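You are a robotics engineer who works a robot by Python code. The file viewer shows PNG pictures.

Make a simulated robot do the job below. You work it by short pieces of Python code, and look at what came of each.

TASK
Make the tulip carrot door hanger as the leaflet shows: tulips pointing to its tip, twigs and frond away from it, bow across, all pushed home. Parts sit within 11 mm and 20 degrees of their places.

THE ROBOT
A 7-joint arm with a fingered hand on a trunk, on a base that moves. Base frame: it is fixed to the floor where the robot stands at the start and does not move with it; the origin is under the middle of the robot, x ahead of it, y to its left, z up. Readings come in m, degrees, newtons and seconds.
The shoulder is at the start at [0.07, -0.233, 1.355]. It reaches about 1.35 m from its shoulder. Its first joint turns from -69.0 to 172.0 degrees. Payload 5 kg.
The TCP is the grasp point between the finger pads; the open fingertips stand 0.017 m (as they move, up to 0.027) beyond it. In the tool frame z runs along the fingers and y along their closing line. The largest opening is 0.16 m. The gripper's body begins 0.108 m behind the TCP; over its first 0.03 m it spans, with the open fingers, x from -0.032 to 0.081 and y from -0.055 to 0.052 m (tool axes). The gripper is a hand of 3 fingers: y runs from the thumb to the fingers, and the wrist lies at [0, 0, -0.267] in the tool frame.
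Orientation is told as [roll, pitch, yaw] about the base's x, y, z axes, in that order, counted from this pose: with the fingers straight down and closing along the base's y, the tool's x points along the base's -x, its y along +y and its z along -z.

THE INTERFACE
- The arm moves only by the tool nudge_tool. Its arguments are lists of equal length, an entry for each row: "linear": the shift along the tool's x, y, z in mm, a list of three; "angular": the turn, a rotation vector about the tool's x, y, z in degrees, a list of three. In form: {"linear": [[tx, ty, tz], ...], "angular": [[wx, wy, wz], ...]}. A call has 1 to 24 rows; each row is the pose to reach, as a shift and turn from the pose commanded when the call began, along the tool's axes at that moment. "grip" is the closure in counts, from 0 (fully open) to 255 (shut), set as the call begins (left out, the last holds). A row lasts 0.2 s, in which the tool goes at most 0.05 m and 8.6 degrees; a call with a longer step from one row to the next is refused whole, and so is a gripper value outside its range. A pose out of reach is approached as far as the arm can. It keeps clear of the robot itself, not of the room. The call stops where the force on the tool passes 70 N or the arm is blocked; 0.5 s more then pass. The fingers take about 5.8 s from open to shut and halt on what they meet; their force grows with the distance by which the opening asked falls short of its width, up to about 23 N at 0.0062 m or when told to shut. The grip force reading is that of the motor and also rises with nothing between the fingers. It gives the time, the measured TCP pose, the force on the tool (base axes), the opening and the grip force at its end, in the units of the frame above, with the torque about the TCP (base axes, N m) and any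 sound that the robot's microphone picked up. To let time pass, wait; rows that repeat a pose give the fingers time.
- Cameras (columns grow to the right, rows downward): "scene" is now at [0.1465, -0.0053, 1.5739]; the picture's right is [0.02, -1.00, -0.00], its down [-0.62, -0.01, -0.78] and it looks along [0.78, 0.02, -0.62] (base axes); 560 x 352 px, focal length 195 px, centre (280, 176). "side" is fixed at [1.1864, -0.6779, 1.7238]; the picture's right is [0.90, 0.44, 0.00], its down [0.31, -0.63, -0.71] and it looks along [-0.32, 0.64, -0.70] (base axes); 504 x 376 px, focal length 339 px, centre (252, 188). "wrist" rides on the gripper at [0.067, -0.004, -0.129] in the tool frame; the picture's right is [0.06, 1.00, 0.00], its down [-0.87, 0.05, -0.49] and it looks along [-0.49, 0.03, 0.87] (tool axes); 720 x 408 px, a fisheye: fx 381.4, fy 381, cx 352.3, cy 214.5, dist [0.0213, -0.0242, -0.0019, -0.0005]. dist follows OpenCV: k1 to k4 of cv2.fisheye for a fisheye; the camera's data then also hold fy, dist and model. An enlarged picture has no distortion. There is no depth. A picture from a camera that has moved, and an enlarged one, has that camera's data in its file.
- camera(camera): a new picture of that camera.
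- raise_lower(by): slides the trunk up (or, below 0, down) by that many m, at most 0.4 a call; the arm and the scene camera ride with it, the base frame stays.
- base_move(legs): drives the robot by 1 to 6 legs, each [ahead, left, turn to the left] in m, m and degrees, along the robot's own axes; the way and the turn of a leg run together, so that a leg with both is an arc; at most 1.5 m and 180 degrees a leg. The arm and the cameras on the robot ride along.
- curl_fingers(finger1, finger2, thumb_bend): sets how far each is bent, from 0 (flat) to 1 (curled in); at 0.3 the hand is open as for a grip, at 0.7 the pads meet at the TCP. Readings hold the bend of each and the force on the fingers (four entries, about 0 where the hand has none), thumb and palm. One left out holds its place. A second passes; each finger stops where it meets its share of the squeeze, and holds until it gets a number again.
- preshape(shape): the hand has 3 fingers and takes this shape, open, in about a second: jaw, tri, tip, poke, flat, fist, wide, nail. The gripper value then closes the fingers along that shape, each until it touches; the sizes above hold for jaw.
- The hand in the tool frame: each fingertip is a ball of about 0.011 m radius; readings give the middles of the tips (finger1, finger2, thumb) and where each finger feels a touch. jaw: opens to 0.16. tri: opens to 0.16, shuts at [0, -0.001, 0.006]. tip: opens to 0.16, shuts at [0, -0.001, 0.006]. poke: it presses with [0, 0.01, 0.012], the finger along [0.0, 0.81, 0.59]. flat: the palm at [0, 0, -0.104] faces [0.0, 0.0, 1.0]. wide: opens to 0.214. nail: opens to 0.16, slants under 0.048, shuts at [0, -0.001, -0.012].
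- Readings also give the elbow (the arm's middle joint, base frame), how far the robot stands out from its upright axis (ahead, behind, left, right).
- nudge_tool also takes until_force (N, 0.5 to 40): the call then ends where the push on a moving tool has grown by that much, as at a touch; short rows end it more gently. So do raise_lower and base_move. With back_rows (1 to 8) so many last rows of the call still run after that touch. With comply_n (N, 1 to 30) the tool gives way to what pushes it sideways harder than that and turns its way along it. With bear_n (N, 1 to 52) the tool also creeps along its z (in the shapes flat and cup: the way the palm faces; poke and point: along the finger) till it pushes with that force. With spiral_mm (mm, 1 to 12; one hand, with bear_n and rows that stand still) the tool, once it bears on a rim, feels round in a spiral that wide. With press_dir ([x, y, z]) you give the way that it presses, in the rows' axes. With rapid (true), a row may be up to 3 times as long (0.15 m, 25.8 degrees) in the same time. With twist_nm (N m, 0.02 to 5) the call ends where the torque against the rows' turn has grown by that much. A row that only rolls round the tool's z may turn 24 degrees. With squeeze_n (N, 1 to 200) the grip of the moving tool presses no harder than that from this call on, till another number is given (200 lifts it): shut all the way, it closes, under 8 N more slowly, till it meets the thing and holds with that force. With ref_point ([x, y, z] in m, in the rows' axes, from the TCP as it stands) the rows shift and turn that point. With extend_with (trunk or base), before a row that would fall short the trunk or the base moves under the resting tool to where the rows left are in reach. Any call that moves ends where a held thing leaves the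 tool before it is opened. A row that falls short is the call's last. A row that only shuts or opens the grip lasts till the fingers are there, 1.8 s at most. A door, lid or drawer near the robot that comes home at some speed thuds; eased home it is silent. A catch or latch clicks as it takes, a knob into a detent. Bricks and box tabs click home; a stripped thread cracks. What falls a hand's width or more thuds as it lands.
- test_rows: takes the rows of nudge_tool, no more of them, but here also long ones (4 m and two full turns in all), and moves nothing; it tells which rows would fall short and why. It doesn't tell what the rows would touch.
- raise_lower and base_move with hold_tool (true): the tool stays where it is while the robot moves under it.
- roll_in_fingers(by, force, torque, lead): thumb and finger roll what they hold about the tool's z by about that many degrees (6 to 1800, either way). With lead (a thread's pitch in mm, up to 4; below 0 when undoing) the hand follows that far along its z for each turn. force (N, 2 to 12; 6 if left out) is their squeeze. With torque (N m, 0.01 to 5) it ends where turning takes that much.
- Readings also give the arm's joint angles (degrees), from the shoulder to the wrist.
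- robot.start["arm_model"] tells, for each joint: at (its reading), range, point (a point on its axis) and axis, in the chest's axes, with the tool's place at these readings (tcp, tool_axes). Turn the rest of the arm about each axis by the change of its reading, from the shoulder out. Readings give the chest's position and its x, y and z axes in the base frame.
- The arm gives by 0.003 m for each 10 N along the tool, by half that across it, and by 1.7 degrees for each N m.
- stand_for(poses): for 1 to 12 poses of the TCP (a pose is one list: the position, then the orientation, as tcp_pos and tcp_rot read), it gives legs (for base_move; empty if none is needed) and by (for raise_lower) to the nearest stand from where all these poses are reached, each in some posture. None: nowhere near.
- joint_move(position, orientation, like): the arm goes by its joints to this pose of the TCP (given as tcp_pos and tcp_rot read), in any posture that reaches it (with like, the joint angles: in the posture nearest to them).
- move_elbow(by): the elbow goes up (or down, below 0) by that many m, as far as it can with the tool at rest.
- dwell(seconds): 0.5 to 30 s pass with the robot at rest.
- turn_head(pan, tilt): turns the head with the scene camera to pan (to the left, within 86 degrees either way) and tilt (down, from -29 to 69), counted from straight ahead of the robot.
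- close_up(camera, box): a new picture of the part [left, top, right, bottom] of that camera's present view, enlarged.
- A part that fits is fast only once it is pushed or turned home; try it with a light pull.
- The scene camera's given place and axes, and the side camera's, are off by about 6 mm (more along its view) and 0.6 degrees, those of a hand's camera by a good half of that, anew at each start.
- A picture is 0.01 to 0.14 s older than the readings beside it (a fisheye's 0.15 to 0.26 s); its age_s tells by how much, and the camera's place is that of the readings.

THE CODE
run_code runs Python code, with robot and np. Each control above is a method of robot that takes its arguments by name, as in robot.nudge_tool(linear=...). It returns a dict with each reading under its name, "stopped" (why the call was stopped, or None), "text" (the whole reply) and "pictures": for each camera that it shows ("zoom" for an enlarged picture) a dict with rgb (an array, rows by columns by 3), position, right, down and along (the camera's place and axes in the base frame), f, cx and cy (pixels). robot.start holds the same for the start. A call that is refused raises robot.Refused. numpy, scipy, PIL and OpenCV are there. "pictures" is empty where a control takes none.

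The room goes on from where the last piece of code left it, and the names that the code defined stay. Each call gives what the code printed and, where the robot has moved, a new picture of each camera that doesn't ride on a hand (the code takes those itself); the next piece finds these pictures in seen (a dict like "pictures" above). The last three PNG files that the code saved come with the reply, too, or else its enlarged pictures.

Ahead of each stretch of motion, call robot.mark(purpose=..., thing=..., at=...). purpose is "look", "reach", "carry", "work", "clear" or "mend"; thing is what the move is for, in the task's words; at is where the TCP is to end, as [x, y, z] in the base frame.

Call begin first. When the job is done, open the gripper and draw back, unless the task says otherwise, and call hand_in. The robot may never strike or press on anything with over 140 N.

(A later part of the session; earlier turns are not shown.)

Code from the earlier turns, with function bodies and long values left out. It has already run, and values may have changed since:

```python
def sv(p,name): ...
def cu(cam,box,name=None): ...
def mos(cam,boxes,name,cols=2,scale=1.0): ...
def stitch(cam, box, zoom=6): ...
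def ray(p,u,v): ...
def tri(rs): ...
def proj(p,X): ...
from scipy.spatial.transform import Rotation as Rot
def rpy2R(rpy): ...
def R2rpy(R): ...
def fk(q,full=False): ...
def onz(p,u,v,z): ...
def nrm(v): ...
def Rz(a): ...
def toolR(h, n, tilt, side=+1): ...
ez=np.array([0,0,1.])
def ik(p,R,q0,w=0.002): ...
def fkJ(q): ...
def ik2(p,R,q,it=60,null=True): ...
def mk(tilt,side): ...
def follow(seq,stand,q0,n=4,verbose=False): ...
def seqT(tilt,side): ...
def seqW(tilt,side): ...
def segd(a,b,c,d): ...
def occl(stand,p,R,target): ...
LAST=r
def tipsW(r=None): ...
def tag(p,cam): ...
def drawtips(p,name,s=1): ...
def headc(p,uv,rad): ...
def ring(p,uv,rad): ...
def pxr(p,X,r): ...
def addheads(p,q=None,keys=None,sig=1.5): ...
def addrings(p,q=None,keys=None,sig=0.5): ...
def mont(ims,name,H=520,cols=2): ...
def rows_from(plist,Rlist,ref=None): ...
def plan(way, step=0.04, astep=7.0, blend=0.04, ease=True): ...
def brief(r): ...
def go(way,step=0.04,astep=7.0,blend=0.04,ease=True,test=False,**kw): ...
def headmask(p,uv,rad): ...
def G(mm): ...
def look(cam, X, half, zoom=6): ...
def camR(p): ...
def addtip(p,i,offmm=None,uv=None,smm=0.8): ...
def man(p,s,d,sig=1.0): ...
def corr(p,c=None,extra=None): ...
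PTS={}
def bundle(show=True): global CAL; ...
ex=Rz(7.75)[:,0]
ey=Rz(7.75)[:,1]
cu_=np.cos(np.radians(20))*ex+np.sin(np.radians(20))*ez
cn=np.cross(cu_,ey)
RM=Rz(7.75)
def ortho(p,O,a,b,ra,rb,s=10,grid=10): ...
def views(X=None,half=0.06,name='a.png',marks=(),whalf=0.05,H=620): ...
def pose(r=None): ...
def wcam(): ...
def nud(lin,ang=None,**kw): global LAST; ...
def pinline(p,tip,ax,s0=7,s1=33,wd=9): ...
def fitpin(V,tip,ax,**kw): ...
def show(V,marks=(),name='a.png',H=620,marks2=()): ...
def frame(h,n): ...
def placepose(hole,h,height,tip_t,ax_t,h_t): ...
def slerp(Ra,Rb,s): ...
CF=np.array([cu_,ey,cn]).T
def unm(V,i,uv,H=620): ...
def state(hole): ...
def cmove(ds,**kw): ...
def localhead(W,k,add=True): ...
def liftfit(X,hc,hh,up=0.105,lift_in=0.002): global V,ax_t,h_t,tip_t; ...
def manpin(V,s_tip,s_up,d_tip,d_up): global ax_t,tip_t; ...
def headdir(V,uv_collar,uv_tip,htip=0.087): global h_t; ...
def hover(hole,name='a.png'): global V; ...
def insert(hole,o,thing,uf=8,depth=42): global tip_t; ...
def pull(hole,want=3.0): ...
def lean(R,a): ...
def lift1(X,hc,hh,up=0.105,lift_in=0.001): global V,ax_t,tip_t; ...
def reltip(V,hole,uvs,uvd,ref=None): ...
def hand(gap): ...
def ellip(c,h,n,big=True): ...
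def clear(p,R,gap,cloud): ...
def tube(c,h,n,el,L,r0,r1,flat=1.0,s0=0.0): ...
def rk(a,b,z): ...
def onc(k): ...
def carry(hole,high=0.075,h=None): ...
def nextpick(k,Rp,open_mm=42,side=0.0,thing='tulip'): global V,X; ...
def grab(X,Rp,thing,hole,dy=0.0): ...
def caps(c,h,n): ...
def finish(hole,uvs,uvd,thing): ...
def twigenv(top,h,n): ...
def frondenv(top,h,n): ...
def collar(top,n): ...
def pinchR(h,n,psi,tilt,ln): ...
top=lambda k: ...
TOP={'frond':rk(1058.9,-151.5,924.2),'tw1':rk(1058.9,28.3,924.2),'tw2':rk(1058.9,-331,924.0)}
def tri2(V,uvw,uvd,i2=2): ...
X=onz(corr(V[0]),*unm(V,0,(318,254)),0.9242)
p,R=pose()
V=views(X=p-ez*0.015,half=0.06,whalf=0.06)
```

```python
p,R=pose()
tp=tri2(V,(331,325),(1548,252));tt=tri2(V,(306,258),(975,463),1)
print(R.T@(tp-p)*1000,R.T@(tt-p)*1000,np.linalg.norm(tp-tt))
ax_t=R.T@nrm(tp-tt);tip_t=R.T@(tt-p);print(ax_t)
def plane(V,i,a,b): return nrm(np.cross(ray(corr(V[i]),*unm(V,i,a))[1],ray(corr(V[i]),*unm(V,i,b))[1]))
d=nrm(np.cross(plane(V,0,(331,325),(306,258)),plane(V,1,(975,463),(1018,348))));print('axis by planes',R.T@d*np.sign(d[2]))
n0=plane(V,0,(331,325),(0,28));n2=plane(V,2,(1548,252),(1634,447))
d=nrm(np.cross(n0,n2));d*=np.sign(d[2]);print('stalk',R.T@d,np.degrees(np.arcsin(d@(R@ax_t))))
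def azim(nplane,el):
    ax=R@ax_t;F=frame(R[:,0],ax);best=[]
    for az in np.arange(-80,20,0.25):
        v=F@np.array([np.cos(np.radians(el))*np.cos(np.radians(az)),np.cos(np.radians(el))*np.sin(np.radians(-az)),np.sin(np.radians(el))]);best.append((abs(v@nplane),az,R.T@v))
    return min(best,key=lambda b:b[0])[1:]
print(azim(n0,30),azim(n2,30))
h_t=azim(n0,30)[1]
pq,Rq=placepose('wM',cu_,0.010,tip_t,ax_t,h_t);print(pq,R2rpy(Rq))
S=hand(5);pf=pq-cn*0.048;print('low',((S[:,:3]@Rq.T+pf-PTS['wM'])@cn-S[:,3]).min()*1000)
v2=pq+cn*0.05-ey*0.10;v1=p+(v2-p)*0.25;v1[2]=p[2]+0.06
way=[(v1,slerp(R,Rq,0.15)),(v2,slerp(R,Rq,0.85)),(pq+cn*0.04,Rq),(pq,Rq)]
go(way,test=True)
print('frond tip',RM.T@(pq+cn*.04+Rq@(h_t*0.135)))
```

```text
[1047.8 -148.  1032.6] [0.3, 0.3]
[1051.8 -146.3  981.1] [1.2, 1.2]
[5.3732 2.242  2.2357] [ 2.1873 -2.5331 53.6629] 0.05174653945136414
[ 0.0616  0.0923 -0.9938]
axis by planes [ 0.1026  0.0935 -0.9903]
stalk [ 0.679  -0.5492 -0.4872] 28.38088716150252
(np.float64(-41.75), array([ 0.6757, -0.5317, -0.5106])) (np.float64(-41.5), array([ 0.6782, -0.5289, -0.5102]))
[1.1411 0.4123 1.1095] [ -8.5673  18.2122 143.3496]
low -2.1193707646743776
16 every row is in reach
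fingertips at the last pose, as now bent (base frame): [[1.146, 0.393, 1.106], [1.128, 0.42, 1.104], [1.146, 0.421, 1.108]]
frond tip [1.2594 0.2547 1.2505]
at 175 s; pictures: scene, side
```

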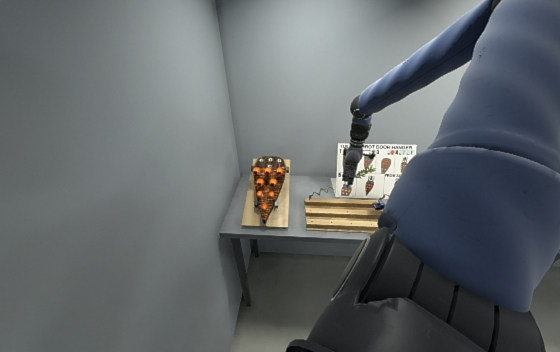

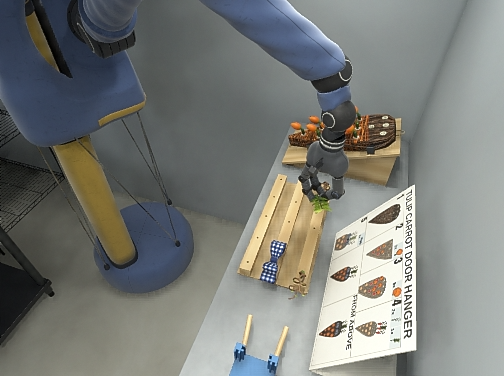

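```python
def onsphere(rayy,c,L):
    o,d=rayy;b=d@(c-o);return o+d*(b-np.sqrt(b*b-((c-o)@(c-o)-L*L)))
tp=onsphere(ray(corr(V[0]),*unm(V,0,(331,325))),tt,0.0565);print(R.T@(tp-p)*1000)
ax_t=nrm(R.T@nrm(tp-tt)*2+np.array([0.1026,0.0935,-0.9903]));print(ax_t);h_t=azim(n0,30)[1];print(azim(n0,30),azim(n2,30))
pq,Rq=placepose('wM',cu_,0.010,tip_t,ax_t,h_t)
v2=pq+cn*0.05-ey*0.10;v1=p+(v2-p)*0.25;v1[2]=p[2]+0.06
way=[(v1,slerp(R,Rq,0.15)),(v2,slerp(R,Rq,0.85)),(pq+cn*0.04,Rq),(pq,Rq)]
go(way,step=0.033,astep=6,blend=0.025);hover('wM')
```

```text
[ 7.7776  2.1514 -2.3644]
[ 0.1002  0.0864 -0.9912]
(np.float64(-43.0), array([ 0.6803, -0.5507, -0.4837])) (np.float64(-43.0), array([ 0.6803, -0.5507, -0.4837]))
clock 179.0; tcp_pos [1.1374, 0.414, 1.1069]; tcp_rot [-9.5, 20.1, 141.6]; wrist_force [-0.1, -0.4, -0.2]; moment [-0.04, -0.01, 0.04]; finger_gap 0.0013; grip_force 22.5; finger forces [15.8, 0.0, 0.0, 0.1, 19.1, 0.1]; fingertips [[0.0148, 0.012, 0.0052], [-0.0156, -0.0013, 0.0016], [0.0002, -0.0118, 0.0039]]; joint angles [-35.1, 135.5, 2.4, 92.3, -53.0, 12.4, -50.4] | stopped None ['touch: [[0.011, 0.0063, 0.0049], -, [0.0024, -0.0041, 0.0042]]', "joints allow a turn about the tool's z of: [230.0, -130.0]"]
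   err mm [-1.9  0.4 -2.3] deg [ 0.  -0.1  0.1]
   tip rel [-2.4  0.8  8.4] F(u,l,n) [-0.2 -0.4 -0.1] M [-0.02 -0.    0.05]
at 179 s; pictures: scene, side, a.png
```

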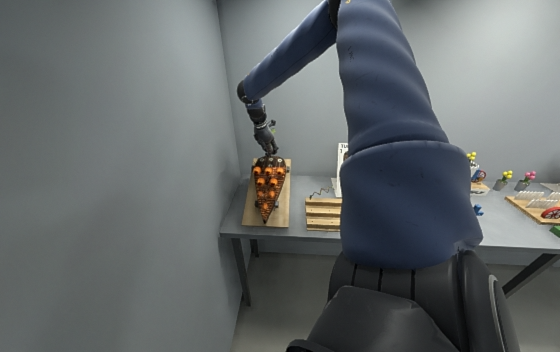

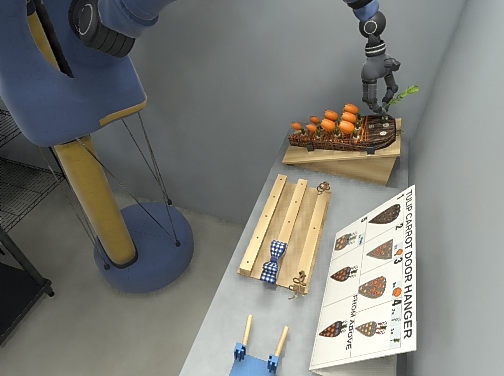

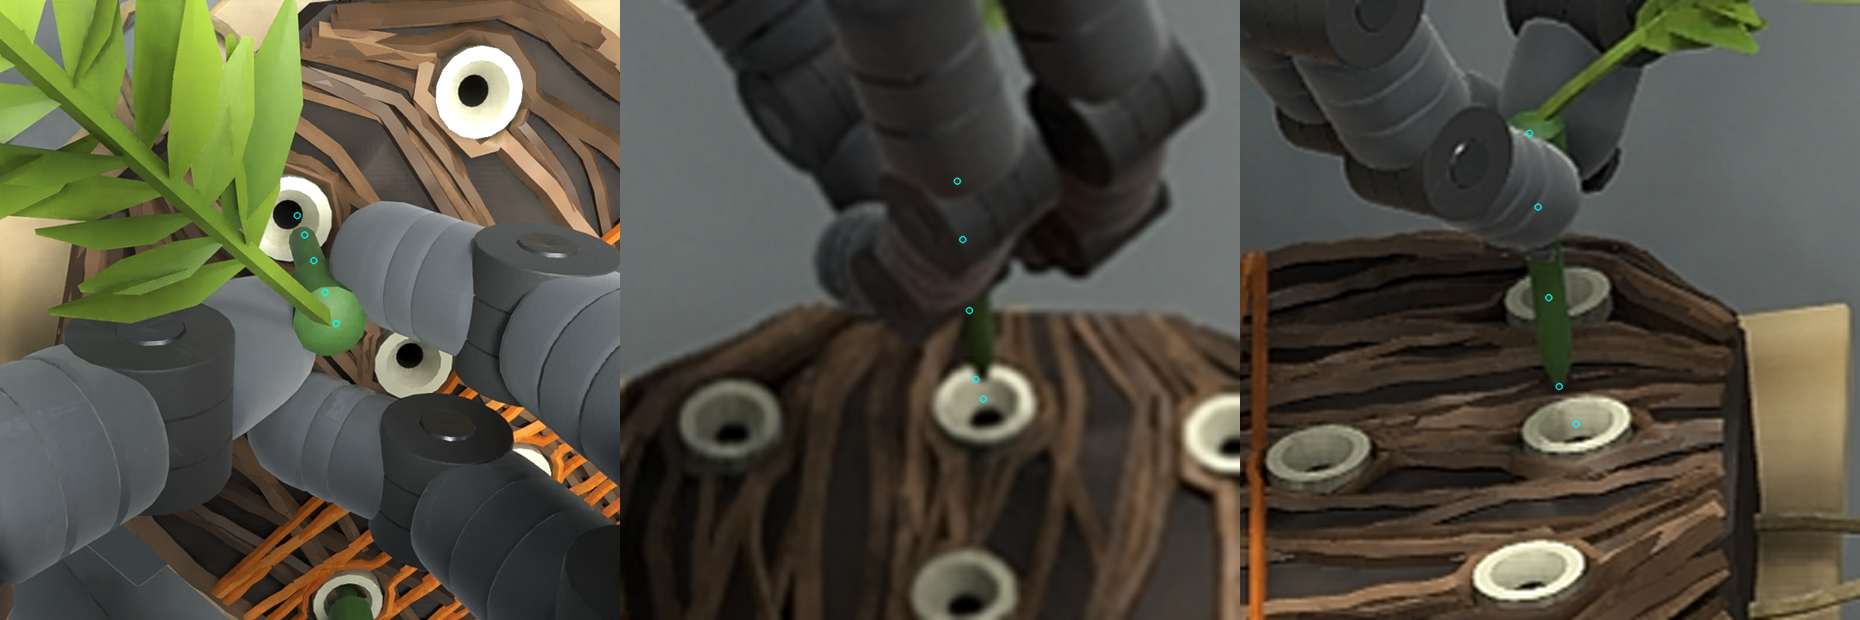

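```python
def insert2(hole,o,axw,thing,uf=7,depth=43,yaw=0.0):
    global tip_t,ax_t
    p,R=pose();tip=PTS[hole]+CF@o/1000;tip_t=R.T@(tip-p);ax_t=R.T@axw
    rv=np.cross(axw,cn)+cn*np.radians(yaw);print('turn',np.degrees(CF.T@rv).round(1))
    robot.mark(purpose='work',thing=thing,at=(p-cn*(o[2]+38)/1000).tolist())
    ds=list(np.arange(10,o[2]+32,5));ds+=list(np.arange(ds[-1]+3,o[2]+depth+1,2.0))
    Ps=[];Rs=[]
    for f,d in [(0.6,2),(1,5)]+[(1,d) for d in ds]:
        Rk=Rot.from_rotvec(rv*f).as_matrix()@R;Ps.append(tip+CF@np.array([-o[0]*f,-o[1]*f,-d])/1000-Rk@tip_t);Rs.append(Rk)
    r=nud(*rows_from(Ps,Rs),until_force=uf);s=state(hole);return ('snap' in r['text']),s
p,R=pose()
o=reltip(V,'wM',(983,381),(1559,390))
ns=np.array([plane(V,0,(329,320),(302,232)),plane(V,1,(983,381),(977,300))*0.6,plane(V,2,(1559,390),(1538,126))])
axw=np.linalg.svd(ns)[2][-1];axw*=np.sign(axw[2]);print(CF.T@axw,ns@axw)
ax_t=R.T@axw;az,v=azim(plane(V,0,(329,320),(0,45)),30);vv=CF.T@R@v;print(az,vv)
rv=np.cross(axw,cn);vv=CF.T@Rot.from_rotvec(rv).apply(R@v);yw=-np.degrees(np.arctan2(vv[1],vv[0]));print('yaw',yw)
assert np.degrees(np.arccos(axw@cn))<4 and abs(yw)<5 and np.abs(o[:2]).max()<5
sn,s=insert2('wM',o,axw,'frond',yaw=yw)
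if sn: print(pull('wM',3.0))
hover('wM')
```

```text
tip rel [-2.  -0.4  8.6] [0.3, 0.3]
[ 0.0291 -0.0053  0.9996] [ 0.0013 -0.002   0.0007]
-45.25 [0.8796 0.0315 0.4747]
yaw -2.2577848273601657
turn [-0.3 -1.7 -2.3]
clock 182.2; tcp_pos [1.1538, 0.4166, 1.0668]; tcp_rot [-11.1, 20.8, 139.0]; wrist_force [-0.9, 0.9, 3.1]; moment [0.05, 0.0, 0.0]; finger_gap 0.0009; grip_force 23.5; finger forces [17.2, 0.0, 0.1, 0.1, 24.6, 0.1]; fingertips [[0.0148, 0.012, 0.0052], [-0.0156, -0.0013, 0.0016], [0.0008, -0.0107, 0.0041]]; joint angles [-39.7, 134.7, 3.3, 90.3, -50.8, 9.7, -47.8] | stopped stopped in row 14: the force on the tool changed by as much as was asked; the commanded pose now lies on the row's line, as far along as the tool got ['touch: [[0.0105, 0.0057, 0.0056], -, [0.0003, -0.0065, 0.0076]]', "joints allow a turn about the tool's z of: [230.0, -130.0]", "stopped in row 14: the force on the tool changed by as much as was asked; the commanded pose now lies on the row's line, as far along as the tool got"]
   tip rel [  1.    0.5 -34.5] F(u,l,n) [0.3 1.  3.2] M [ 0.05 -0.01 -0.02]
   tip rel [  1.    0.5 -34.5] F(u,l,n) [0.3 1.  3.2] M [ 0.05 -0.01 -0.02]
at 182 s; pictures: scene, side, a.png
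```

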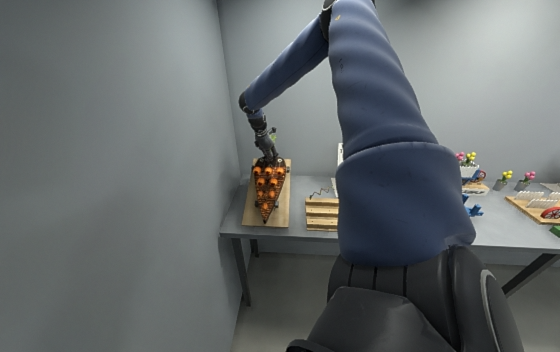

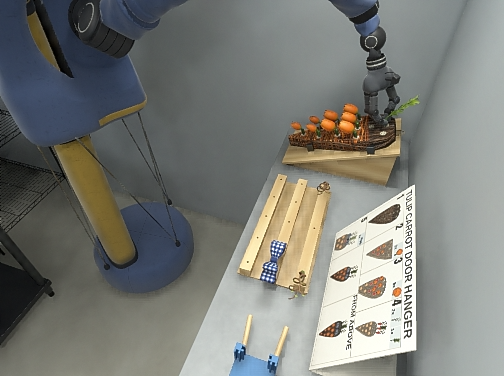

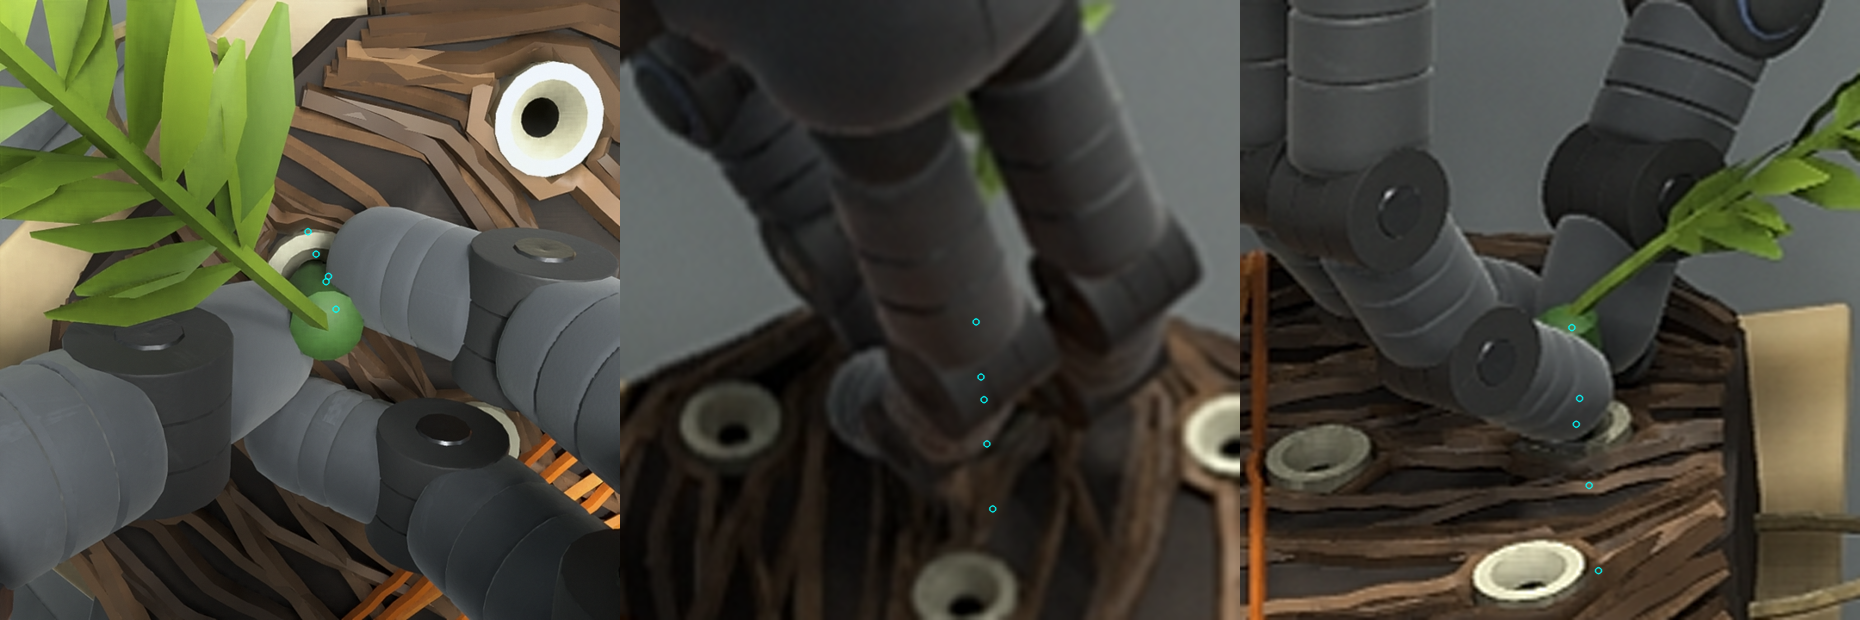

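```python
p,R=pose();c_t=np.array([0.0067,0.001,0.0045]);c=p+R@c_t
def lows(p_,R_,hole='wM'):
    S=hand(5);h=((S[:,:3]@R_.T+p_-PTS[hole])@cn-S[:,3])*1000
    return [round(float(h[m].min()),1) for m in ((S[:,1]>0)&(S[:,0]>0),(S[:,1]>0)&(S[:,0]<0),S[:,1]<0)]
print('now',lows(p,R),'n in tool',R.T@cn)
rv=np.cross(-R[:,2],cn);print(np.degrees(np.linalg.norm(rv)))
for f in (0.6,0.8,1.0,1.2):
    Rk=Rot.from_rotvec(rv*f).as_matrix()@R;print(f,lows(c-Rk@c_t,Rk))
Ps=[];Rs=[]
for f,d in ((0.3,-0.3),(0.6,-0.3),(0.85,0),(1,0.8),(1,2),(1,3.2),(1,4.4),(1,5.6),(1,6.8)):
    Rk=Rot.from_rotvec(rv*f).as_matrix()@R;Ps.append(c-cn*d/1000-Rk@c_t);Rs.append(Rk)
robot.mark(purpose='work',thing='frond',at=Ps[5].tolist())
r=nud(*rows_from(Ps,Rs),until_force=7)
p,R=pose();ax_t=R.T@cn;tip_t=c_t-ax_t*0.0495
hover('wM')
```

```text
now [3.7, 0.0, 1.0] n in tool [ 0.1223  0.0679 -0.9902]
8.015700881436551
0.6 [3.2, 1.7, 2.7]
0.8 [3.0, 2.3, 3.3]
1.0 [2.9, 2.8, 3.8]
1.2 [2.3, 3.1, 4.1]
clock 184.5; tcp_pos [1.1538, 0.4156, 1.0665]; tcp_rot [-14.6, 14.0, 140.4]; wrist_force [1.1, -2.5, 1.6]; moment [-0.04, -0.04, -0.05]; finger_gap 0.0007; grip_force 22.7; finger forces [18.2, 0.1, 0.0, 0.1, 26.1, 0.1]; fingertips [[0.0148, 0.012, 0.0052], [-0.0156, -0.0013, 0.0016], [-0.0002, -0.012, 0.0046]]; joint angles [-35.3, 129.5, 2.5, 91.6, -46.6, 9.9, -51.3] | stopped stopped in row 9: the force on the tool changed by as much as was asked; the commanded pose now lies on the row's line, as far along as the tool got ['touch: [[0.0104, 0.0051, 0.0061], -, [0.0017, -0.0072, 0.0056]]', "joints allow a turn about the tool's z of: [230.0, -130.0]", 'heard: snap', "stopped in row 9: the force on the tool changed by as much as was asked; the commanded pose now lies on the row's line, as far along as the tool got"]
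   tip rel [ -1.    0.6 -36.3] F(u,l,n) [ 1.3 -2.6  1.2] M [-0.06 -0.03 -0.03]
at 184 s; pictures: scene, side, a.png
```

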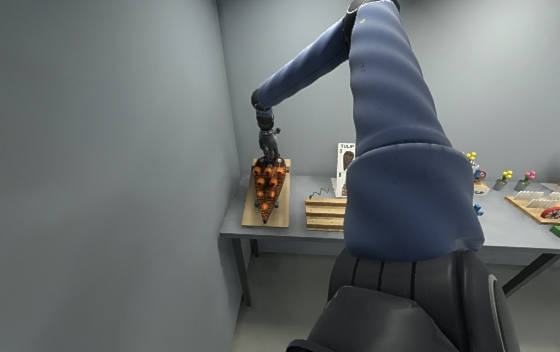

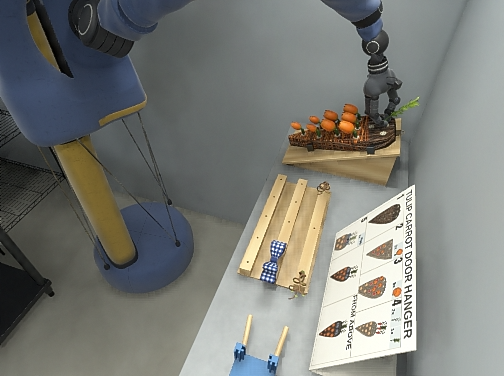

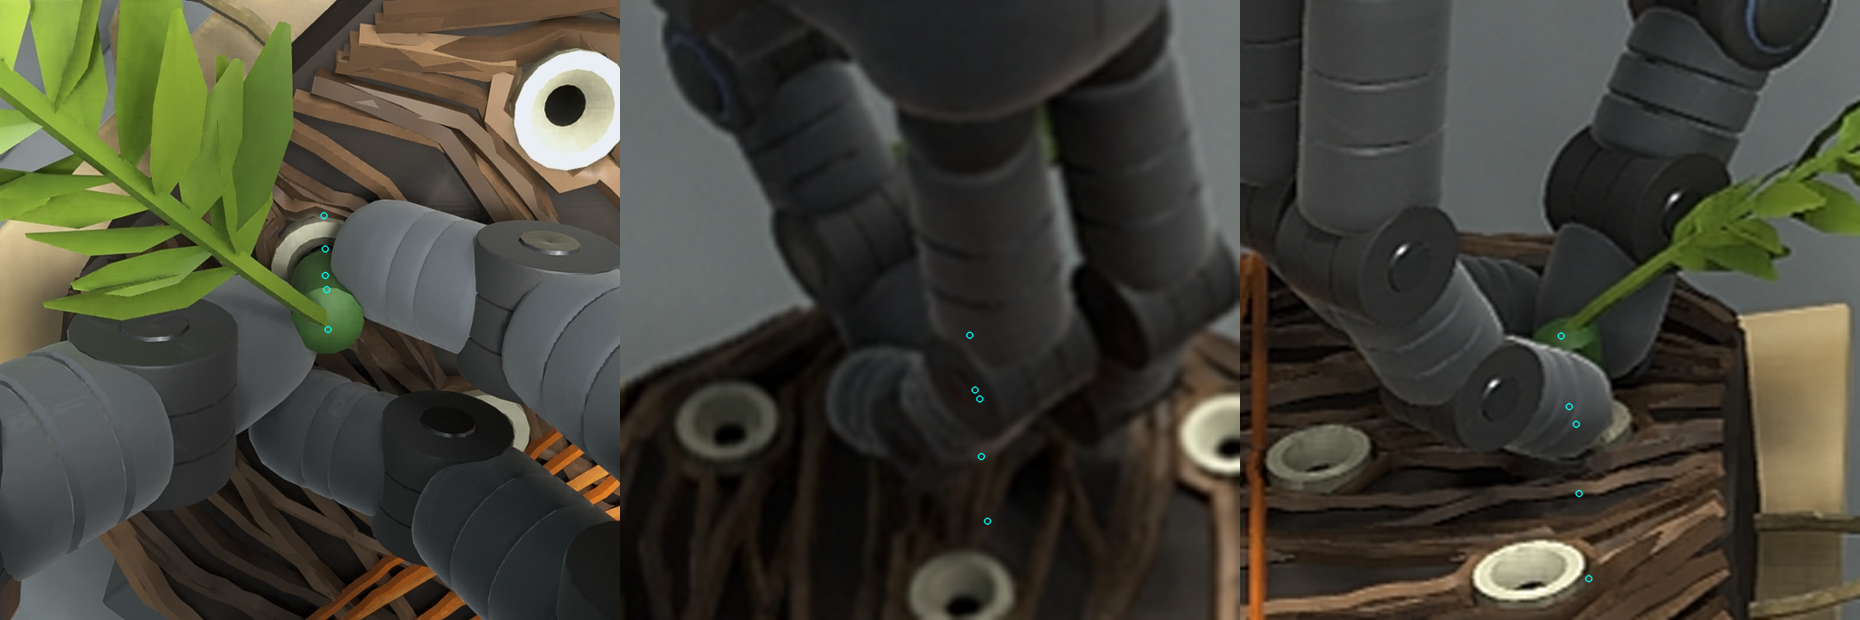

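```python
print(pull('wM',4.5))
```

```text
tip rel [ -1.    0.6 -36.3] F(u,l,n) [ 1.3 -2.6  1.2] M [-0.06 -0.03 -0.03]
clock 185.4; tcp_pos [1.1536, 0.4155, 1.0667]; tcp_rot [-14.4, 13.9, 140.4]; wrist_force [2.5, -1.3, -3.5]; moment [-0.07, -0.04, -0.02]; finger_gap 0.0002; grip_force 23.0; finger forces [17.5, 0.0, 0.0, 0.0, 22.2, 0.0]; fingertips [[0.0148, 0.012, 0.0052], [-0.0156, -0.0013, 0.0016], [0.0003, -0.0109, 0.0045]]; joint angles [-35.2, 129.5, 2.4, 91.6, -46.7, 10.0, -51.3] | stopped None ['mean force: [2.5, -1.41, -2.65]', 'touch: [[0.0114, 0.0048, 0.0059], -, [0.0014, -0.0072, 0.0041]]', "joints allow a turn about the tool's z of: [230.0, -130.0]"]
   tip rel [ -1.3   0.5 -36. ] F(u,l,n) [ 1.2 -1.7 -3.3] M [-0.08 -0.03  0.01]
(np.float64(-3.2723940400398592), np.float64(0.2552129604035116))
at 185 s; pictures: scene, side
```

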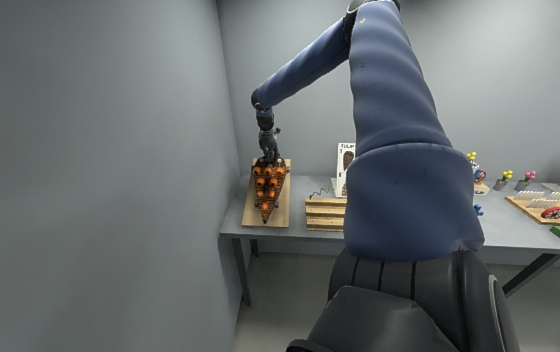

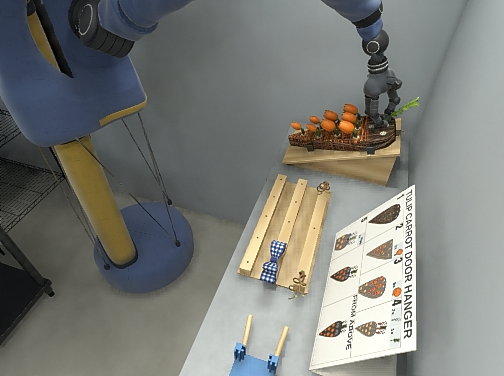

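```python
def letgo(thing):
    p,R=pose()
    robot.mark(purpose='clear',thing=thing,at=(p+cn*0.04-R[:,0]*0.012).tolist())
    cmove([[0,0,0.8]]*2,grip=G(16))
    p,R=pose();print(LAST['finger forces'])
    return p,R
OFFC=np.array([0.0073,0.0008,0.0045])
p,R=letgo('frond')
Rp=pinchR(-ey,ez,14,-2,0)
g=TOP['tw1']-ez*0.004-Rp@OFFC
go([(p+cn*0.012-R[:,0]*0.002,R),(p+cn*0.04-R[:,0]*0.014,R)],step=0.014,blend=0,ease=False)
robot.mark(purpose='reach',thing='twig',at=g.tolist())
v1=p+cn*0.075-cu_*0.03-ey*0.02;v3=g+ez*0.10+ey*0.01;v2=v1+(v3-v1)*0.65;v2[2]=1.11
way=[(v1,R),(v2,slerp(R,Rp,0.8)),(v3,Rp),(g+ez*0.028,Rp)]
go(way,test=True)
go(way,blend=0.025,grip=G(20))
V=views(X=TOP['tw1']+ez*0.01,half=0.06,marks=list(tipsW())+[TOP['tw1']],whalf=0.045)
fa=np.cos(np.radians(30))*cu_+np.sin(np.radians(30))*cn
Vb=[look('scene',top('wM')+fa*0.05,0.1),look('side',top('wM')+fa*0.05,0.1)];show(Vb,[top('wM')+fa*s for s in (0,.03,.06,.09,.11)],'b.png')
```

```text
clock 188.1; tcp_pos [1.1529, 0.4157, 1.0681]; tcp_rot [-14.4, 13.9, 140.5]; wrist_force [-0.7, 1.0, -0.8]; moment [-0.02, -0.01, 0.0]; finger_gap 0.0163; grip_force 0.0; finger forces [0.1, 0.0, 0.0, 0.1, 0.0, 0.1]; fingertips [[0.0152, 0.018, 0.0061], [-0.0149, 0.018, 0.0066], [-0.0006, -0.0192, 0.0052]]; joint angles [-35.1, 129.6, 2.5, 91.6, -46.8, 10.2, -51.3] | stopped None ["joints allow a turn about the tool's z of: [230.0, -130.0]"]
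[0.1, 0.0, 0.0, 0.1, 0.0, 0.1]
clock 189.3; tcp_pos [1.1281, 0.4223, 1.1024]; tcp_rot [-14.5, 13.9, 140.5]; wrist_force [-0.4, 0.0, -0.1]; moment [-0.04, 0.03, 0.01]; finger_gap 0.0163; grip_force 0.0; finger forces [0.0, 0.0, 0.1, 0.0, 0.0, 0.0]; fingertips [[0.0152, 0.018, 0.0061], [-0.0149, 0.018, 0.0066], [-0.0006, -0.0192, 0.0052]]; joint angles [-31.5, 130.8, 2.5, 94.6, -49.1, 10.8, -49.8] | stopped None ["joints allow a turn about the tool's z of: [230.0, -130.0]"]
   err mm [-1.3 -0.5 -0.5] deg [ 0.1 -0.1  0. ]
15 every row is in reach
fingertips at the last pose, as now bent (base frame): [[1.028, 0.165, 0.948], [1.032, 0.195, 0.949], [1.068, 0.176, 0.949]]
clock 192.7; tcp_pos [1.0492, 0.1784, 0.9535]; tcp_rot [0.1, -2.1, 83.8]; wrist_force [-0.4, -0.7, -0.3]; moment [-0.05, -0.01, -0.03]; finger_gap 0.0203; grip_force 0.1; finger forces [0.0, 0.1, 0.0, 0.0, 0.0, 0.0]; fingertips [[0.0155, 0.0198, 0.0062], [-0.0149, 0.0207, 0.0059], [0.0001, -0.0224, 0.0047]]; joint angles [3.5, 107.5, -29.0, 102.0, -59.6, 12.1, -10.3] | stopped None ["joints allow a turn about the tool's z of: [180.0, -190.0]"]
   err mm [2.3 1.1 0.3] deg [0.1 0.  0.1]
at 193 s; pictures: scene, side, a.png, b.png
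```

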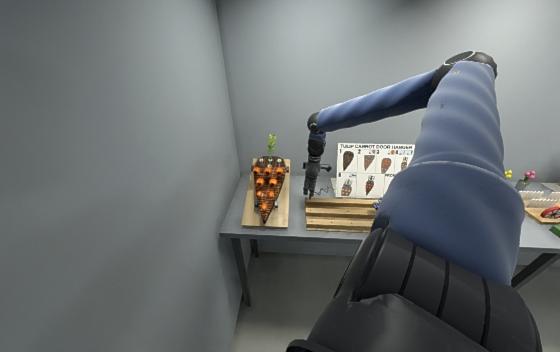

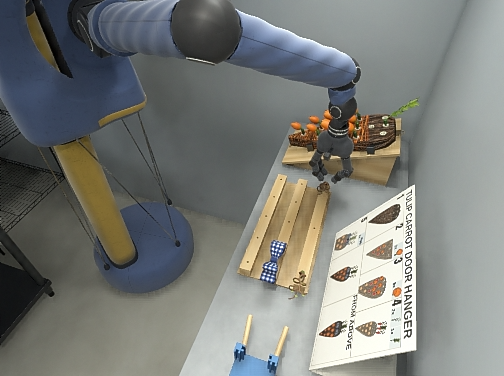

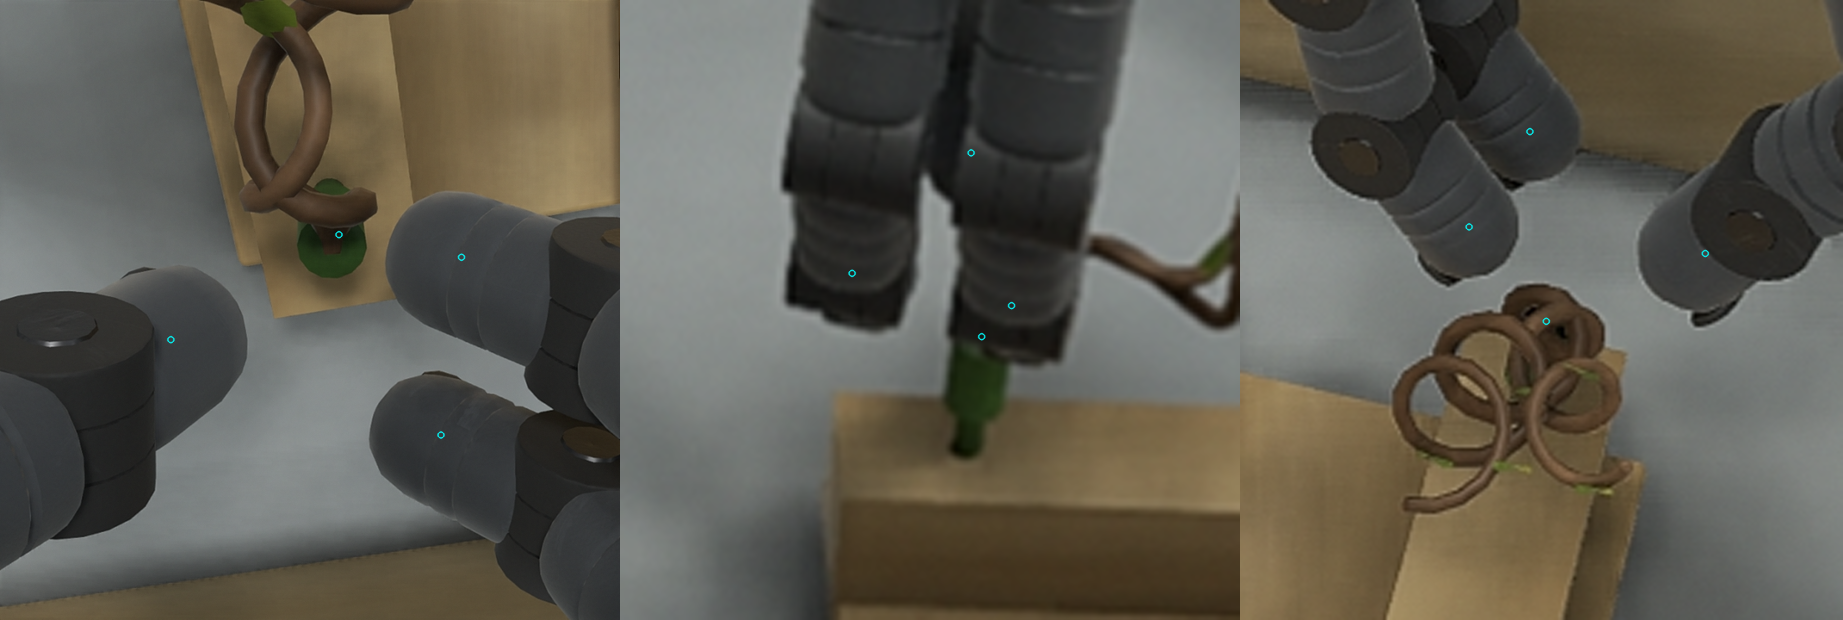

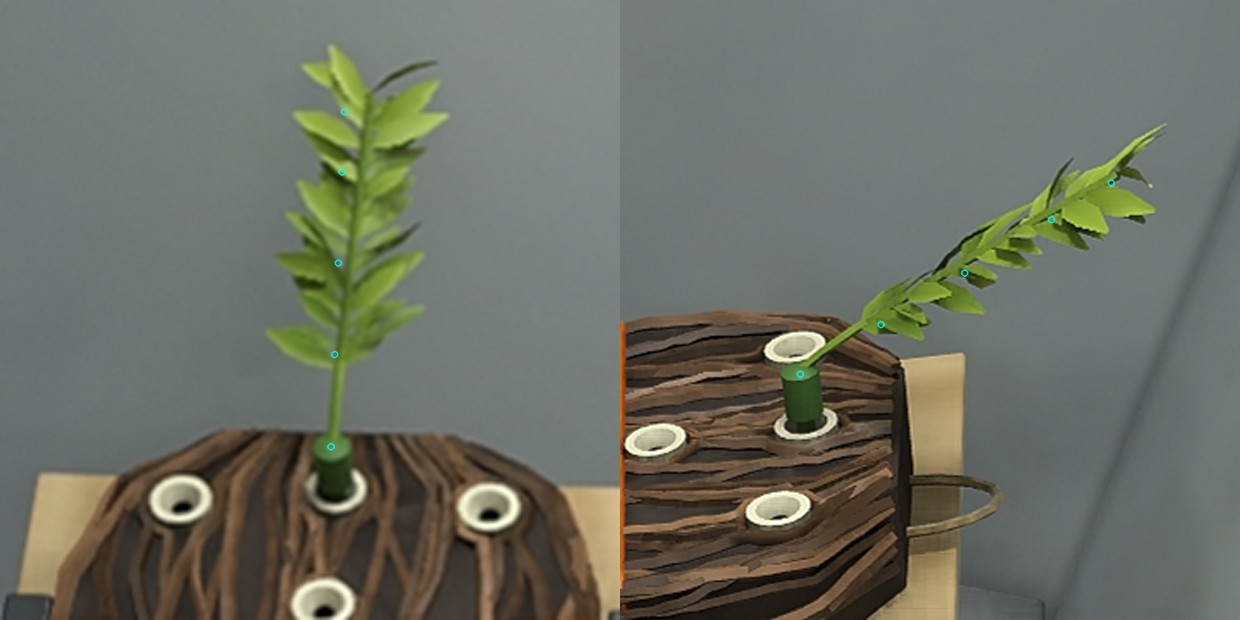

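```python
X=onz(corr(V[0]),*unm(V,0,(332,244)),0.9242);print((RM.T@X*1000).round(1))
WTW=tag(cu('wrist',[150,0,530,380]),'wrist')
g=X-ez*0.004-Rp@OFFC
go([(g,Rp)],step=0.008,until_force=3)
p,R=pose();print('collar top in tool',R.T@(X-p)*1000)
V=views(X=X,half=0.05,marks=list(tipsW())+[X],whalf=0.04)
WTW2=tag(cu('wrist',[150,0,530,380]),'wrist');mont([WTW['rgb'],WTW2['rgb']],'b.png',H=720)
```

```text
[1060.3   29.9  924.2]
clock 194.3; tcp_pos [1.0472, 0.1786, 0.924]; tcp_rot [0.1, -2.1, 83.8]; wrist_force [-0.3, -0.4, 0.1]; moment [0.02, -0.01, -0.01]; finger_gap 0.0203; grip_force 0.0; finger forces [0.0, 0.1, 0.1, 0.0, 0.0, 0.1]; fingertips [[0.0155, 0.0198, 0.0062], [-0.0149, 0.0207, 0.0059], [0.0001, -0.0224, 0.0047]]; joint angles [2.2, 105.4, -29.0, 101.4, -58.9, 10.0, -10.6] | stopped None ["joints allow a turn about the tool's z of: [180.0, -190.0]"]
   err mm [-1.2 -0.7 -0.2] deg [ 0.1 -0.   0.1]
collar top in tool [ 6.3159 -0.3538  0.3141]
at 194 s; pictures: scene, side, a.png, b.png
```

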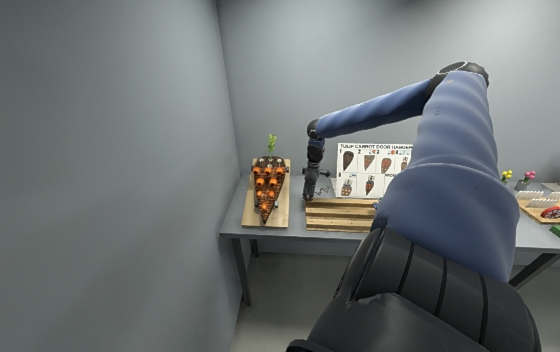

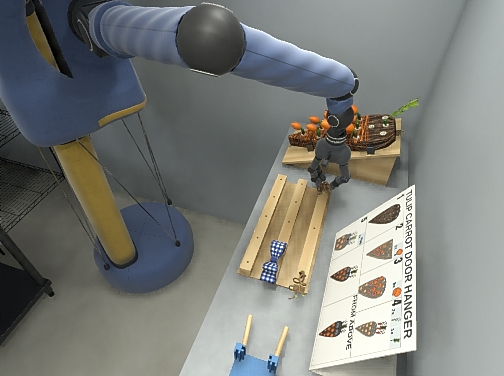

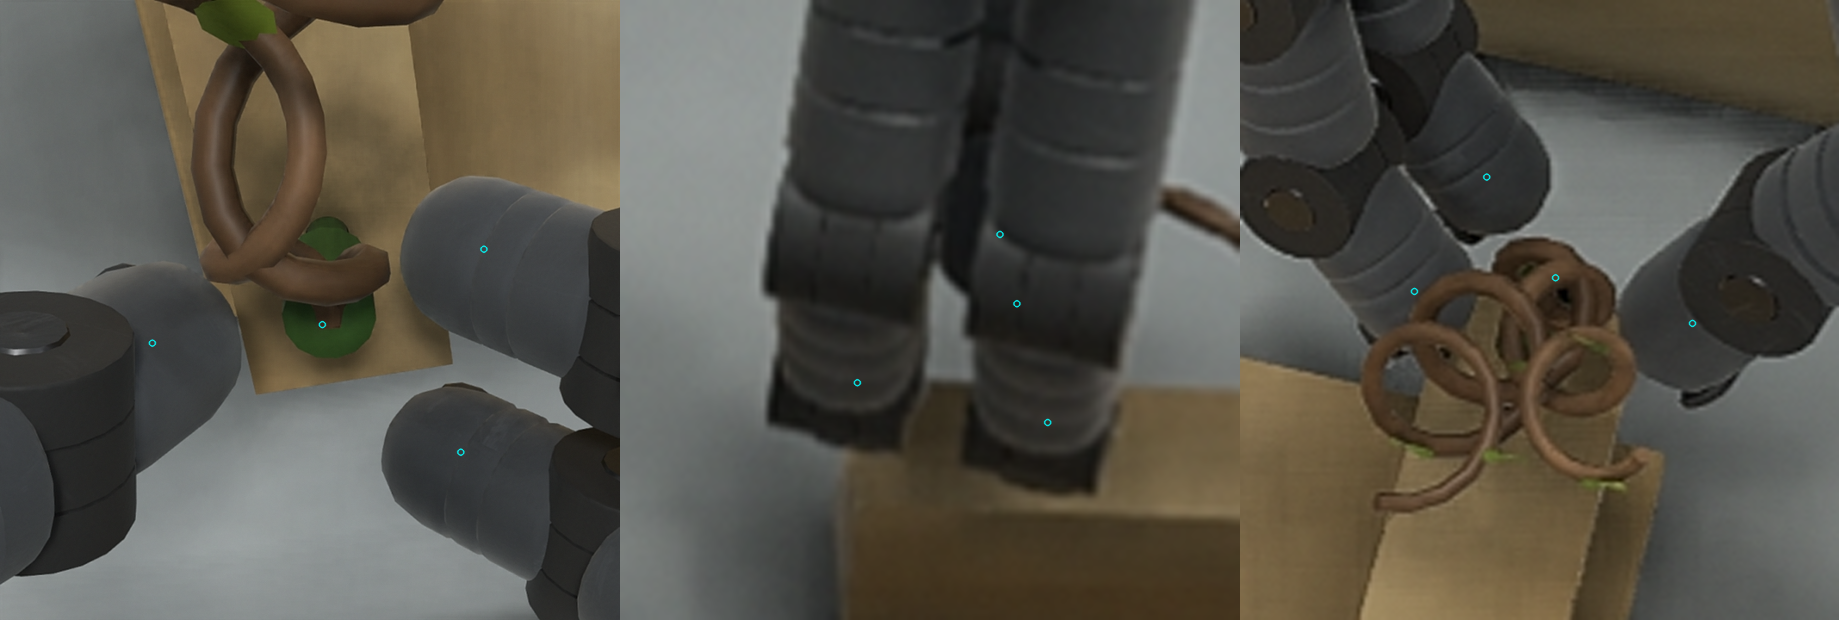

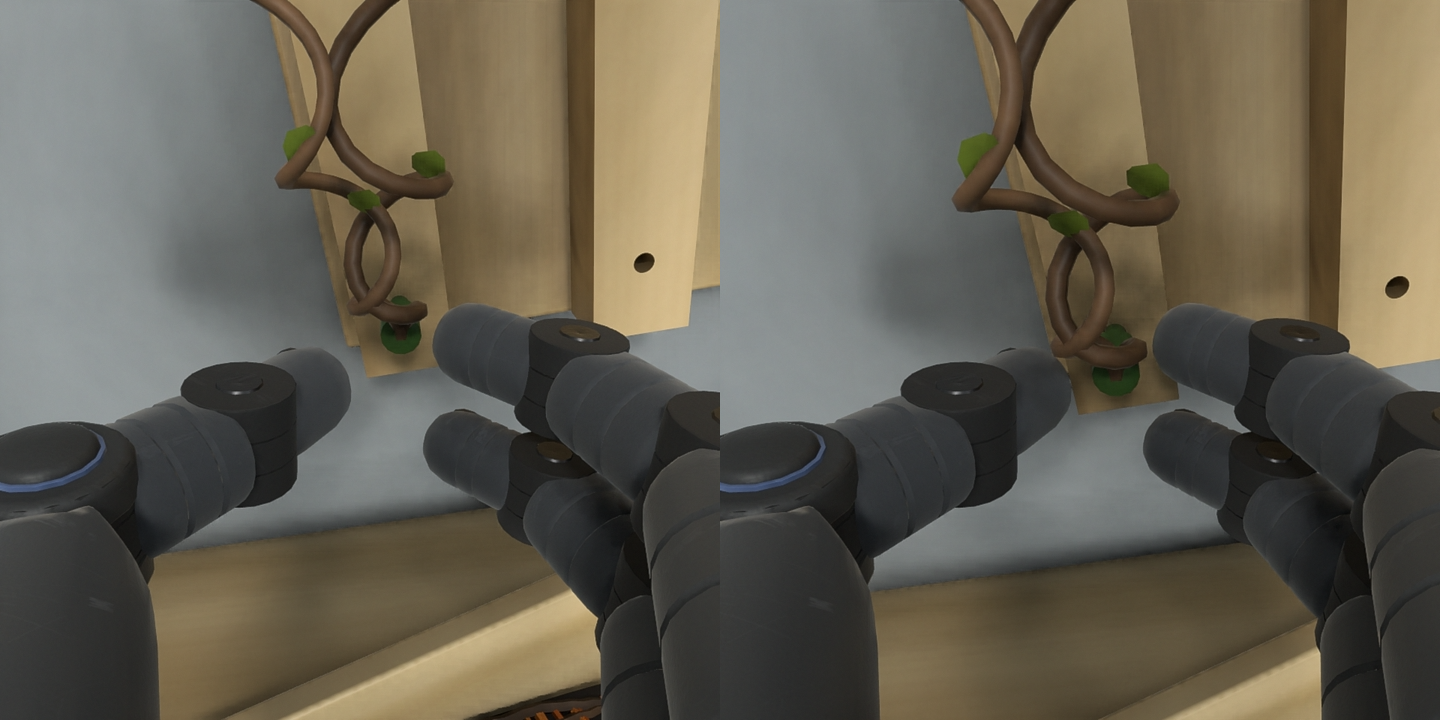

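```python
Vpre=V;Rpre=pose()[1]
nud([[0,0,0]],grip=255)
V=views(X=X,half=0.05,marks=list(tipsW())+[X],whalf=0.04)
```

```text
clock 196.2; tcp_pos [1.0471, 0.1787, 0.9239]; tcp_rot [0.1, -2.1, 83.8]; wrist_force [1.2, 0.4, 0.1]; moment [-0.01, 0.03, 0.02]; finger_gap 0.0032; grip_force 23.1; finger forces [13.4, 0.1, 0.0, 0.0, 17.6, 0.0]; fingertips [[0.0152, 0.0131, 0.0058], [-0.0147, 0.001, 0.0013], [-0.0002, -0.0109, 0.0036]]; joint angles [2.2, 105.4, -29.0, 101.4, -58.9, 10.0, -10.6] | stopped None ['mean force: [0.57, 0.12, 0.03]', 'touch: [[0.011, 0.0065, 0.0056], -, [0.0027, -0.0038, 0.0027]]', "joints allow a turn about the tool's z of: [180.0, -190.0]"]
at 196 s; pictures: scene, side, a.png
```

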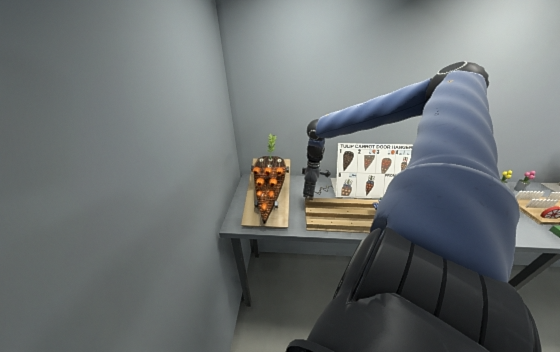

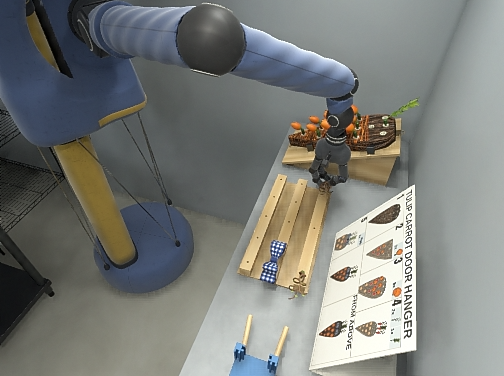

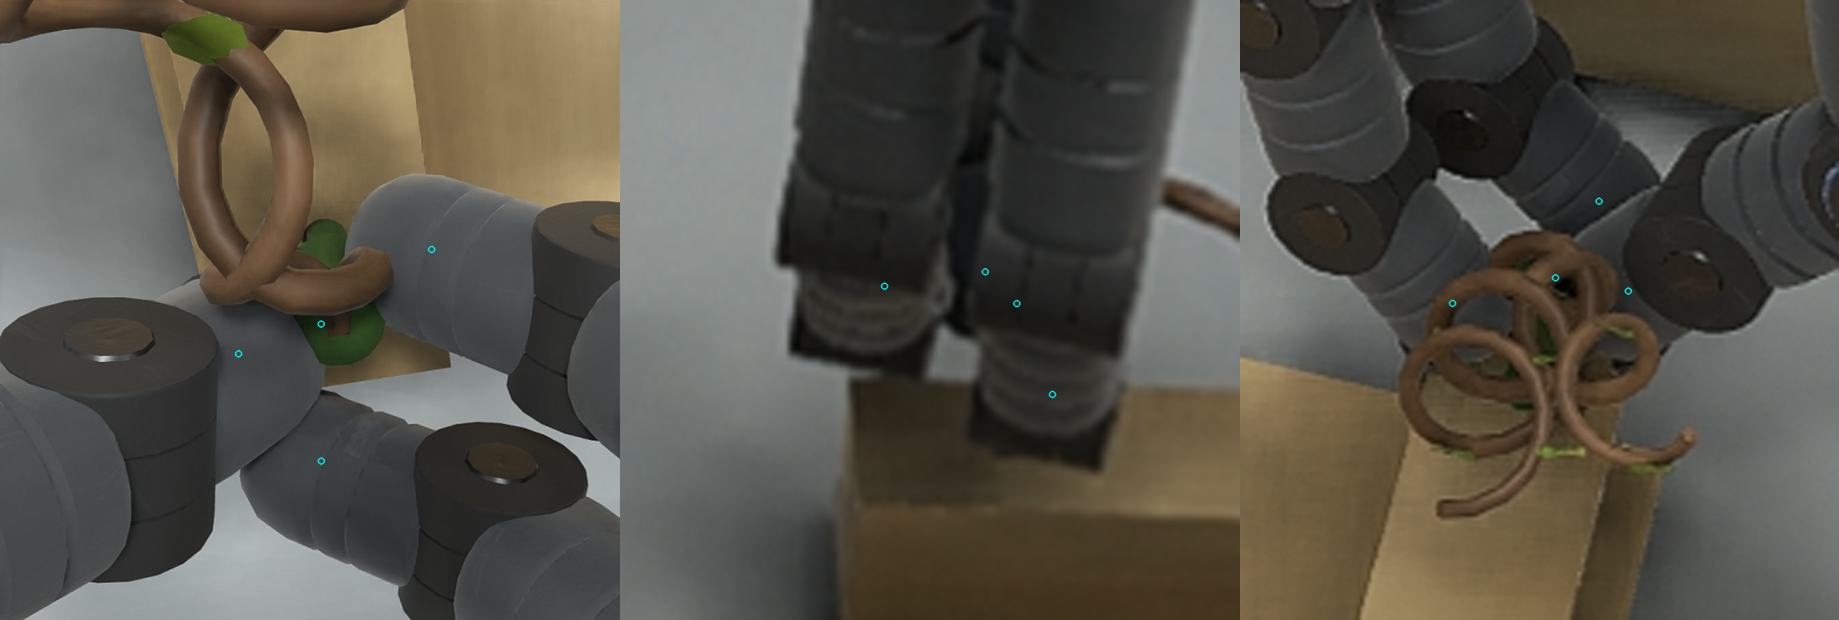

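```python
robot.mark(purpose='carry',thing='twig',at=(PTS['wR']+cn*0.019-cu_*0.007).tolist())
p,R=pose()
go([(p+ez*0.004+ex*0.001,R),(p+ez*0.038+ex*0.001,R),(p+ez*0.10,R)],step=0.016,blend=0.0)
p,R=pose();V=views(X=p-ez*0.015,half=0.06,whalf=0.06)
WTW3=tag(cu('wrist',[150,0,530,380]),'wrist');mont([WTW2['rgb'],WTW3['rgb']],'b.png',H=720)
```

```text
clock 198.2; tcp_pos [1.0458, 0.1802, 1.0257]; tcp_rot [0.1, -2.2, 83.7]; wrist_force [0.8, -0.4, -0.9]; moment [-0.01, -0.02, 0.01]; finger_gap 0.0024; grip_force 23.0; finger forces [14.5, 0.0, 0.0, 0.0, 17.8, 0.0]; fingertips [[0.0152, 0.0131, 0.0058], [-0.0147, 0.001, 0.0013], [0.0, -0.0101, 0.0027]]; joint angles [6.7, 112.1, -28.0, 103.6, -62.5, 16.5, -9.5] | stopped None ['touch: [[0.0109, 0.0064, 0.0068], -, [0.0038, -0.0034, 0.0039]]', "joints allow a turn about the tool's z of: [180.0, -180.0]"]
   err mm [-1.2  1.4  1.8] deg [ 0.1 -0.  -0. ]
at 198 s; pictures: scene, side, a.png, b.png
```

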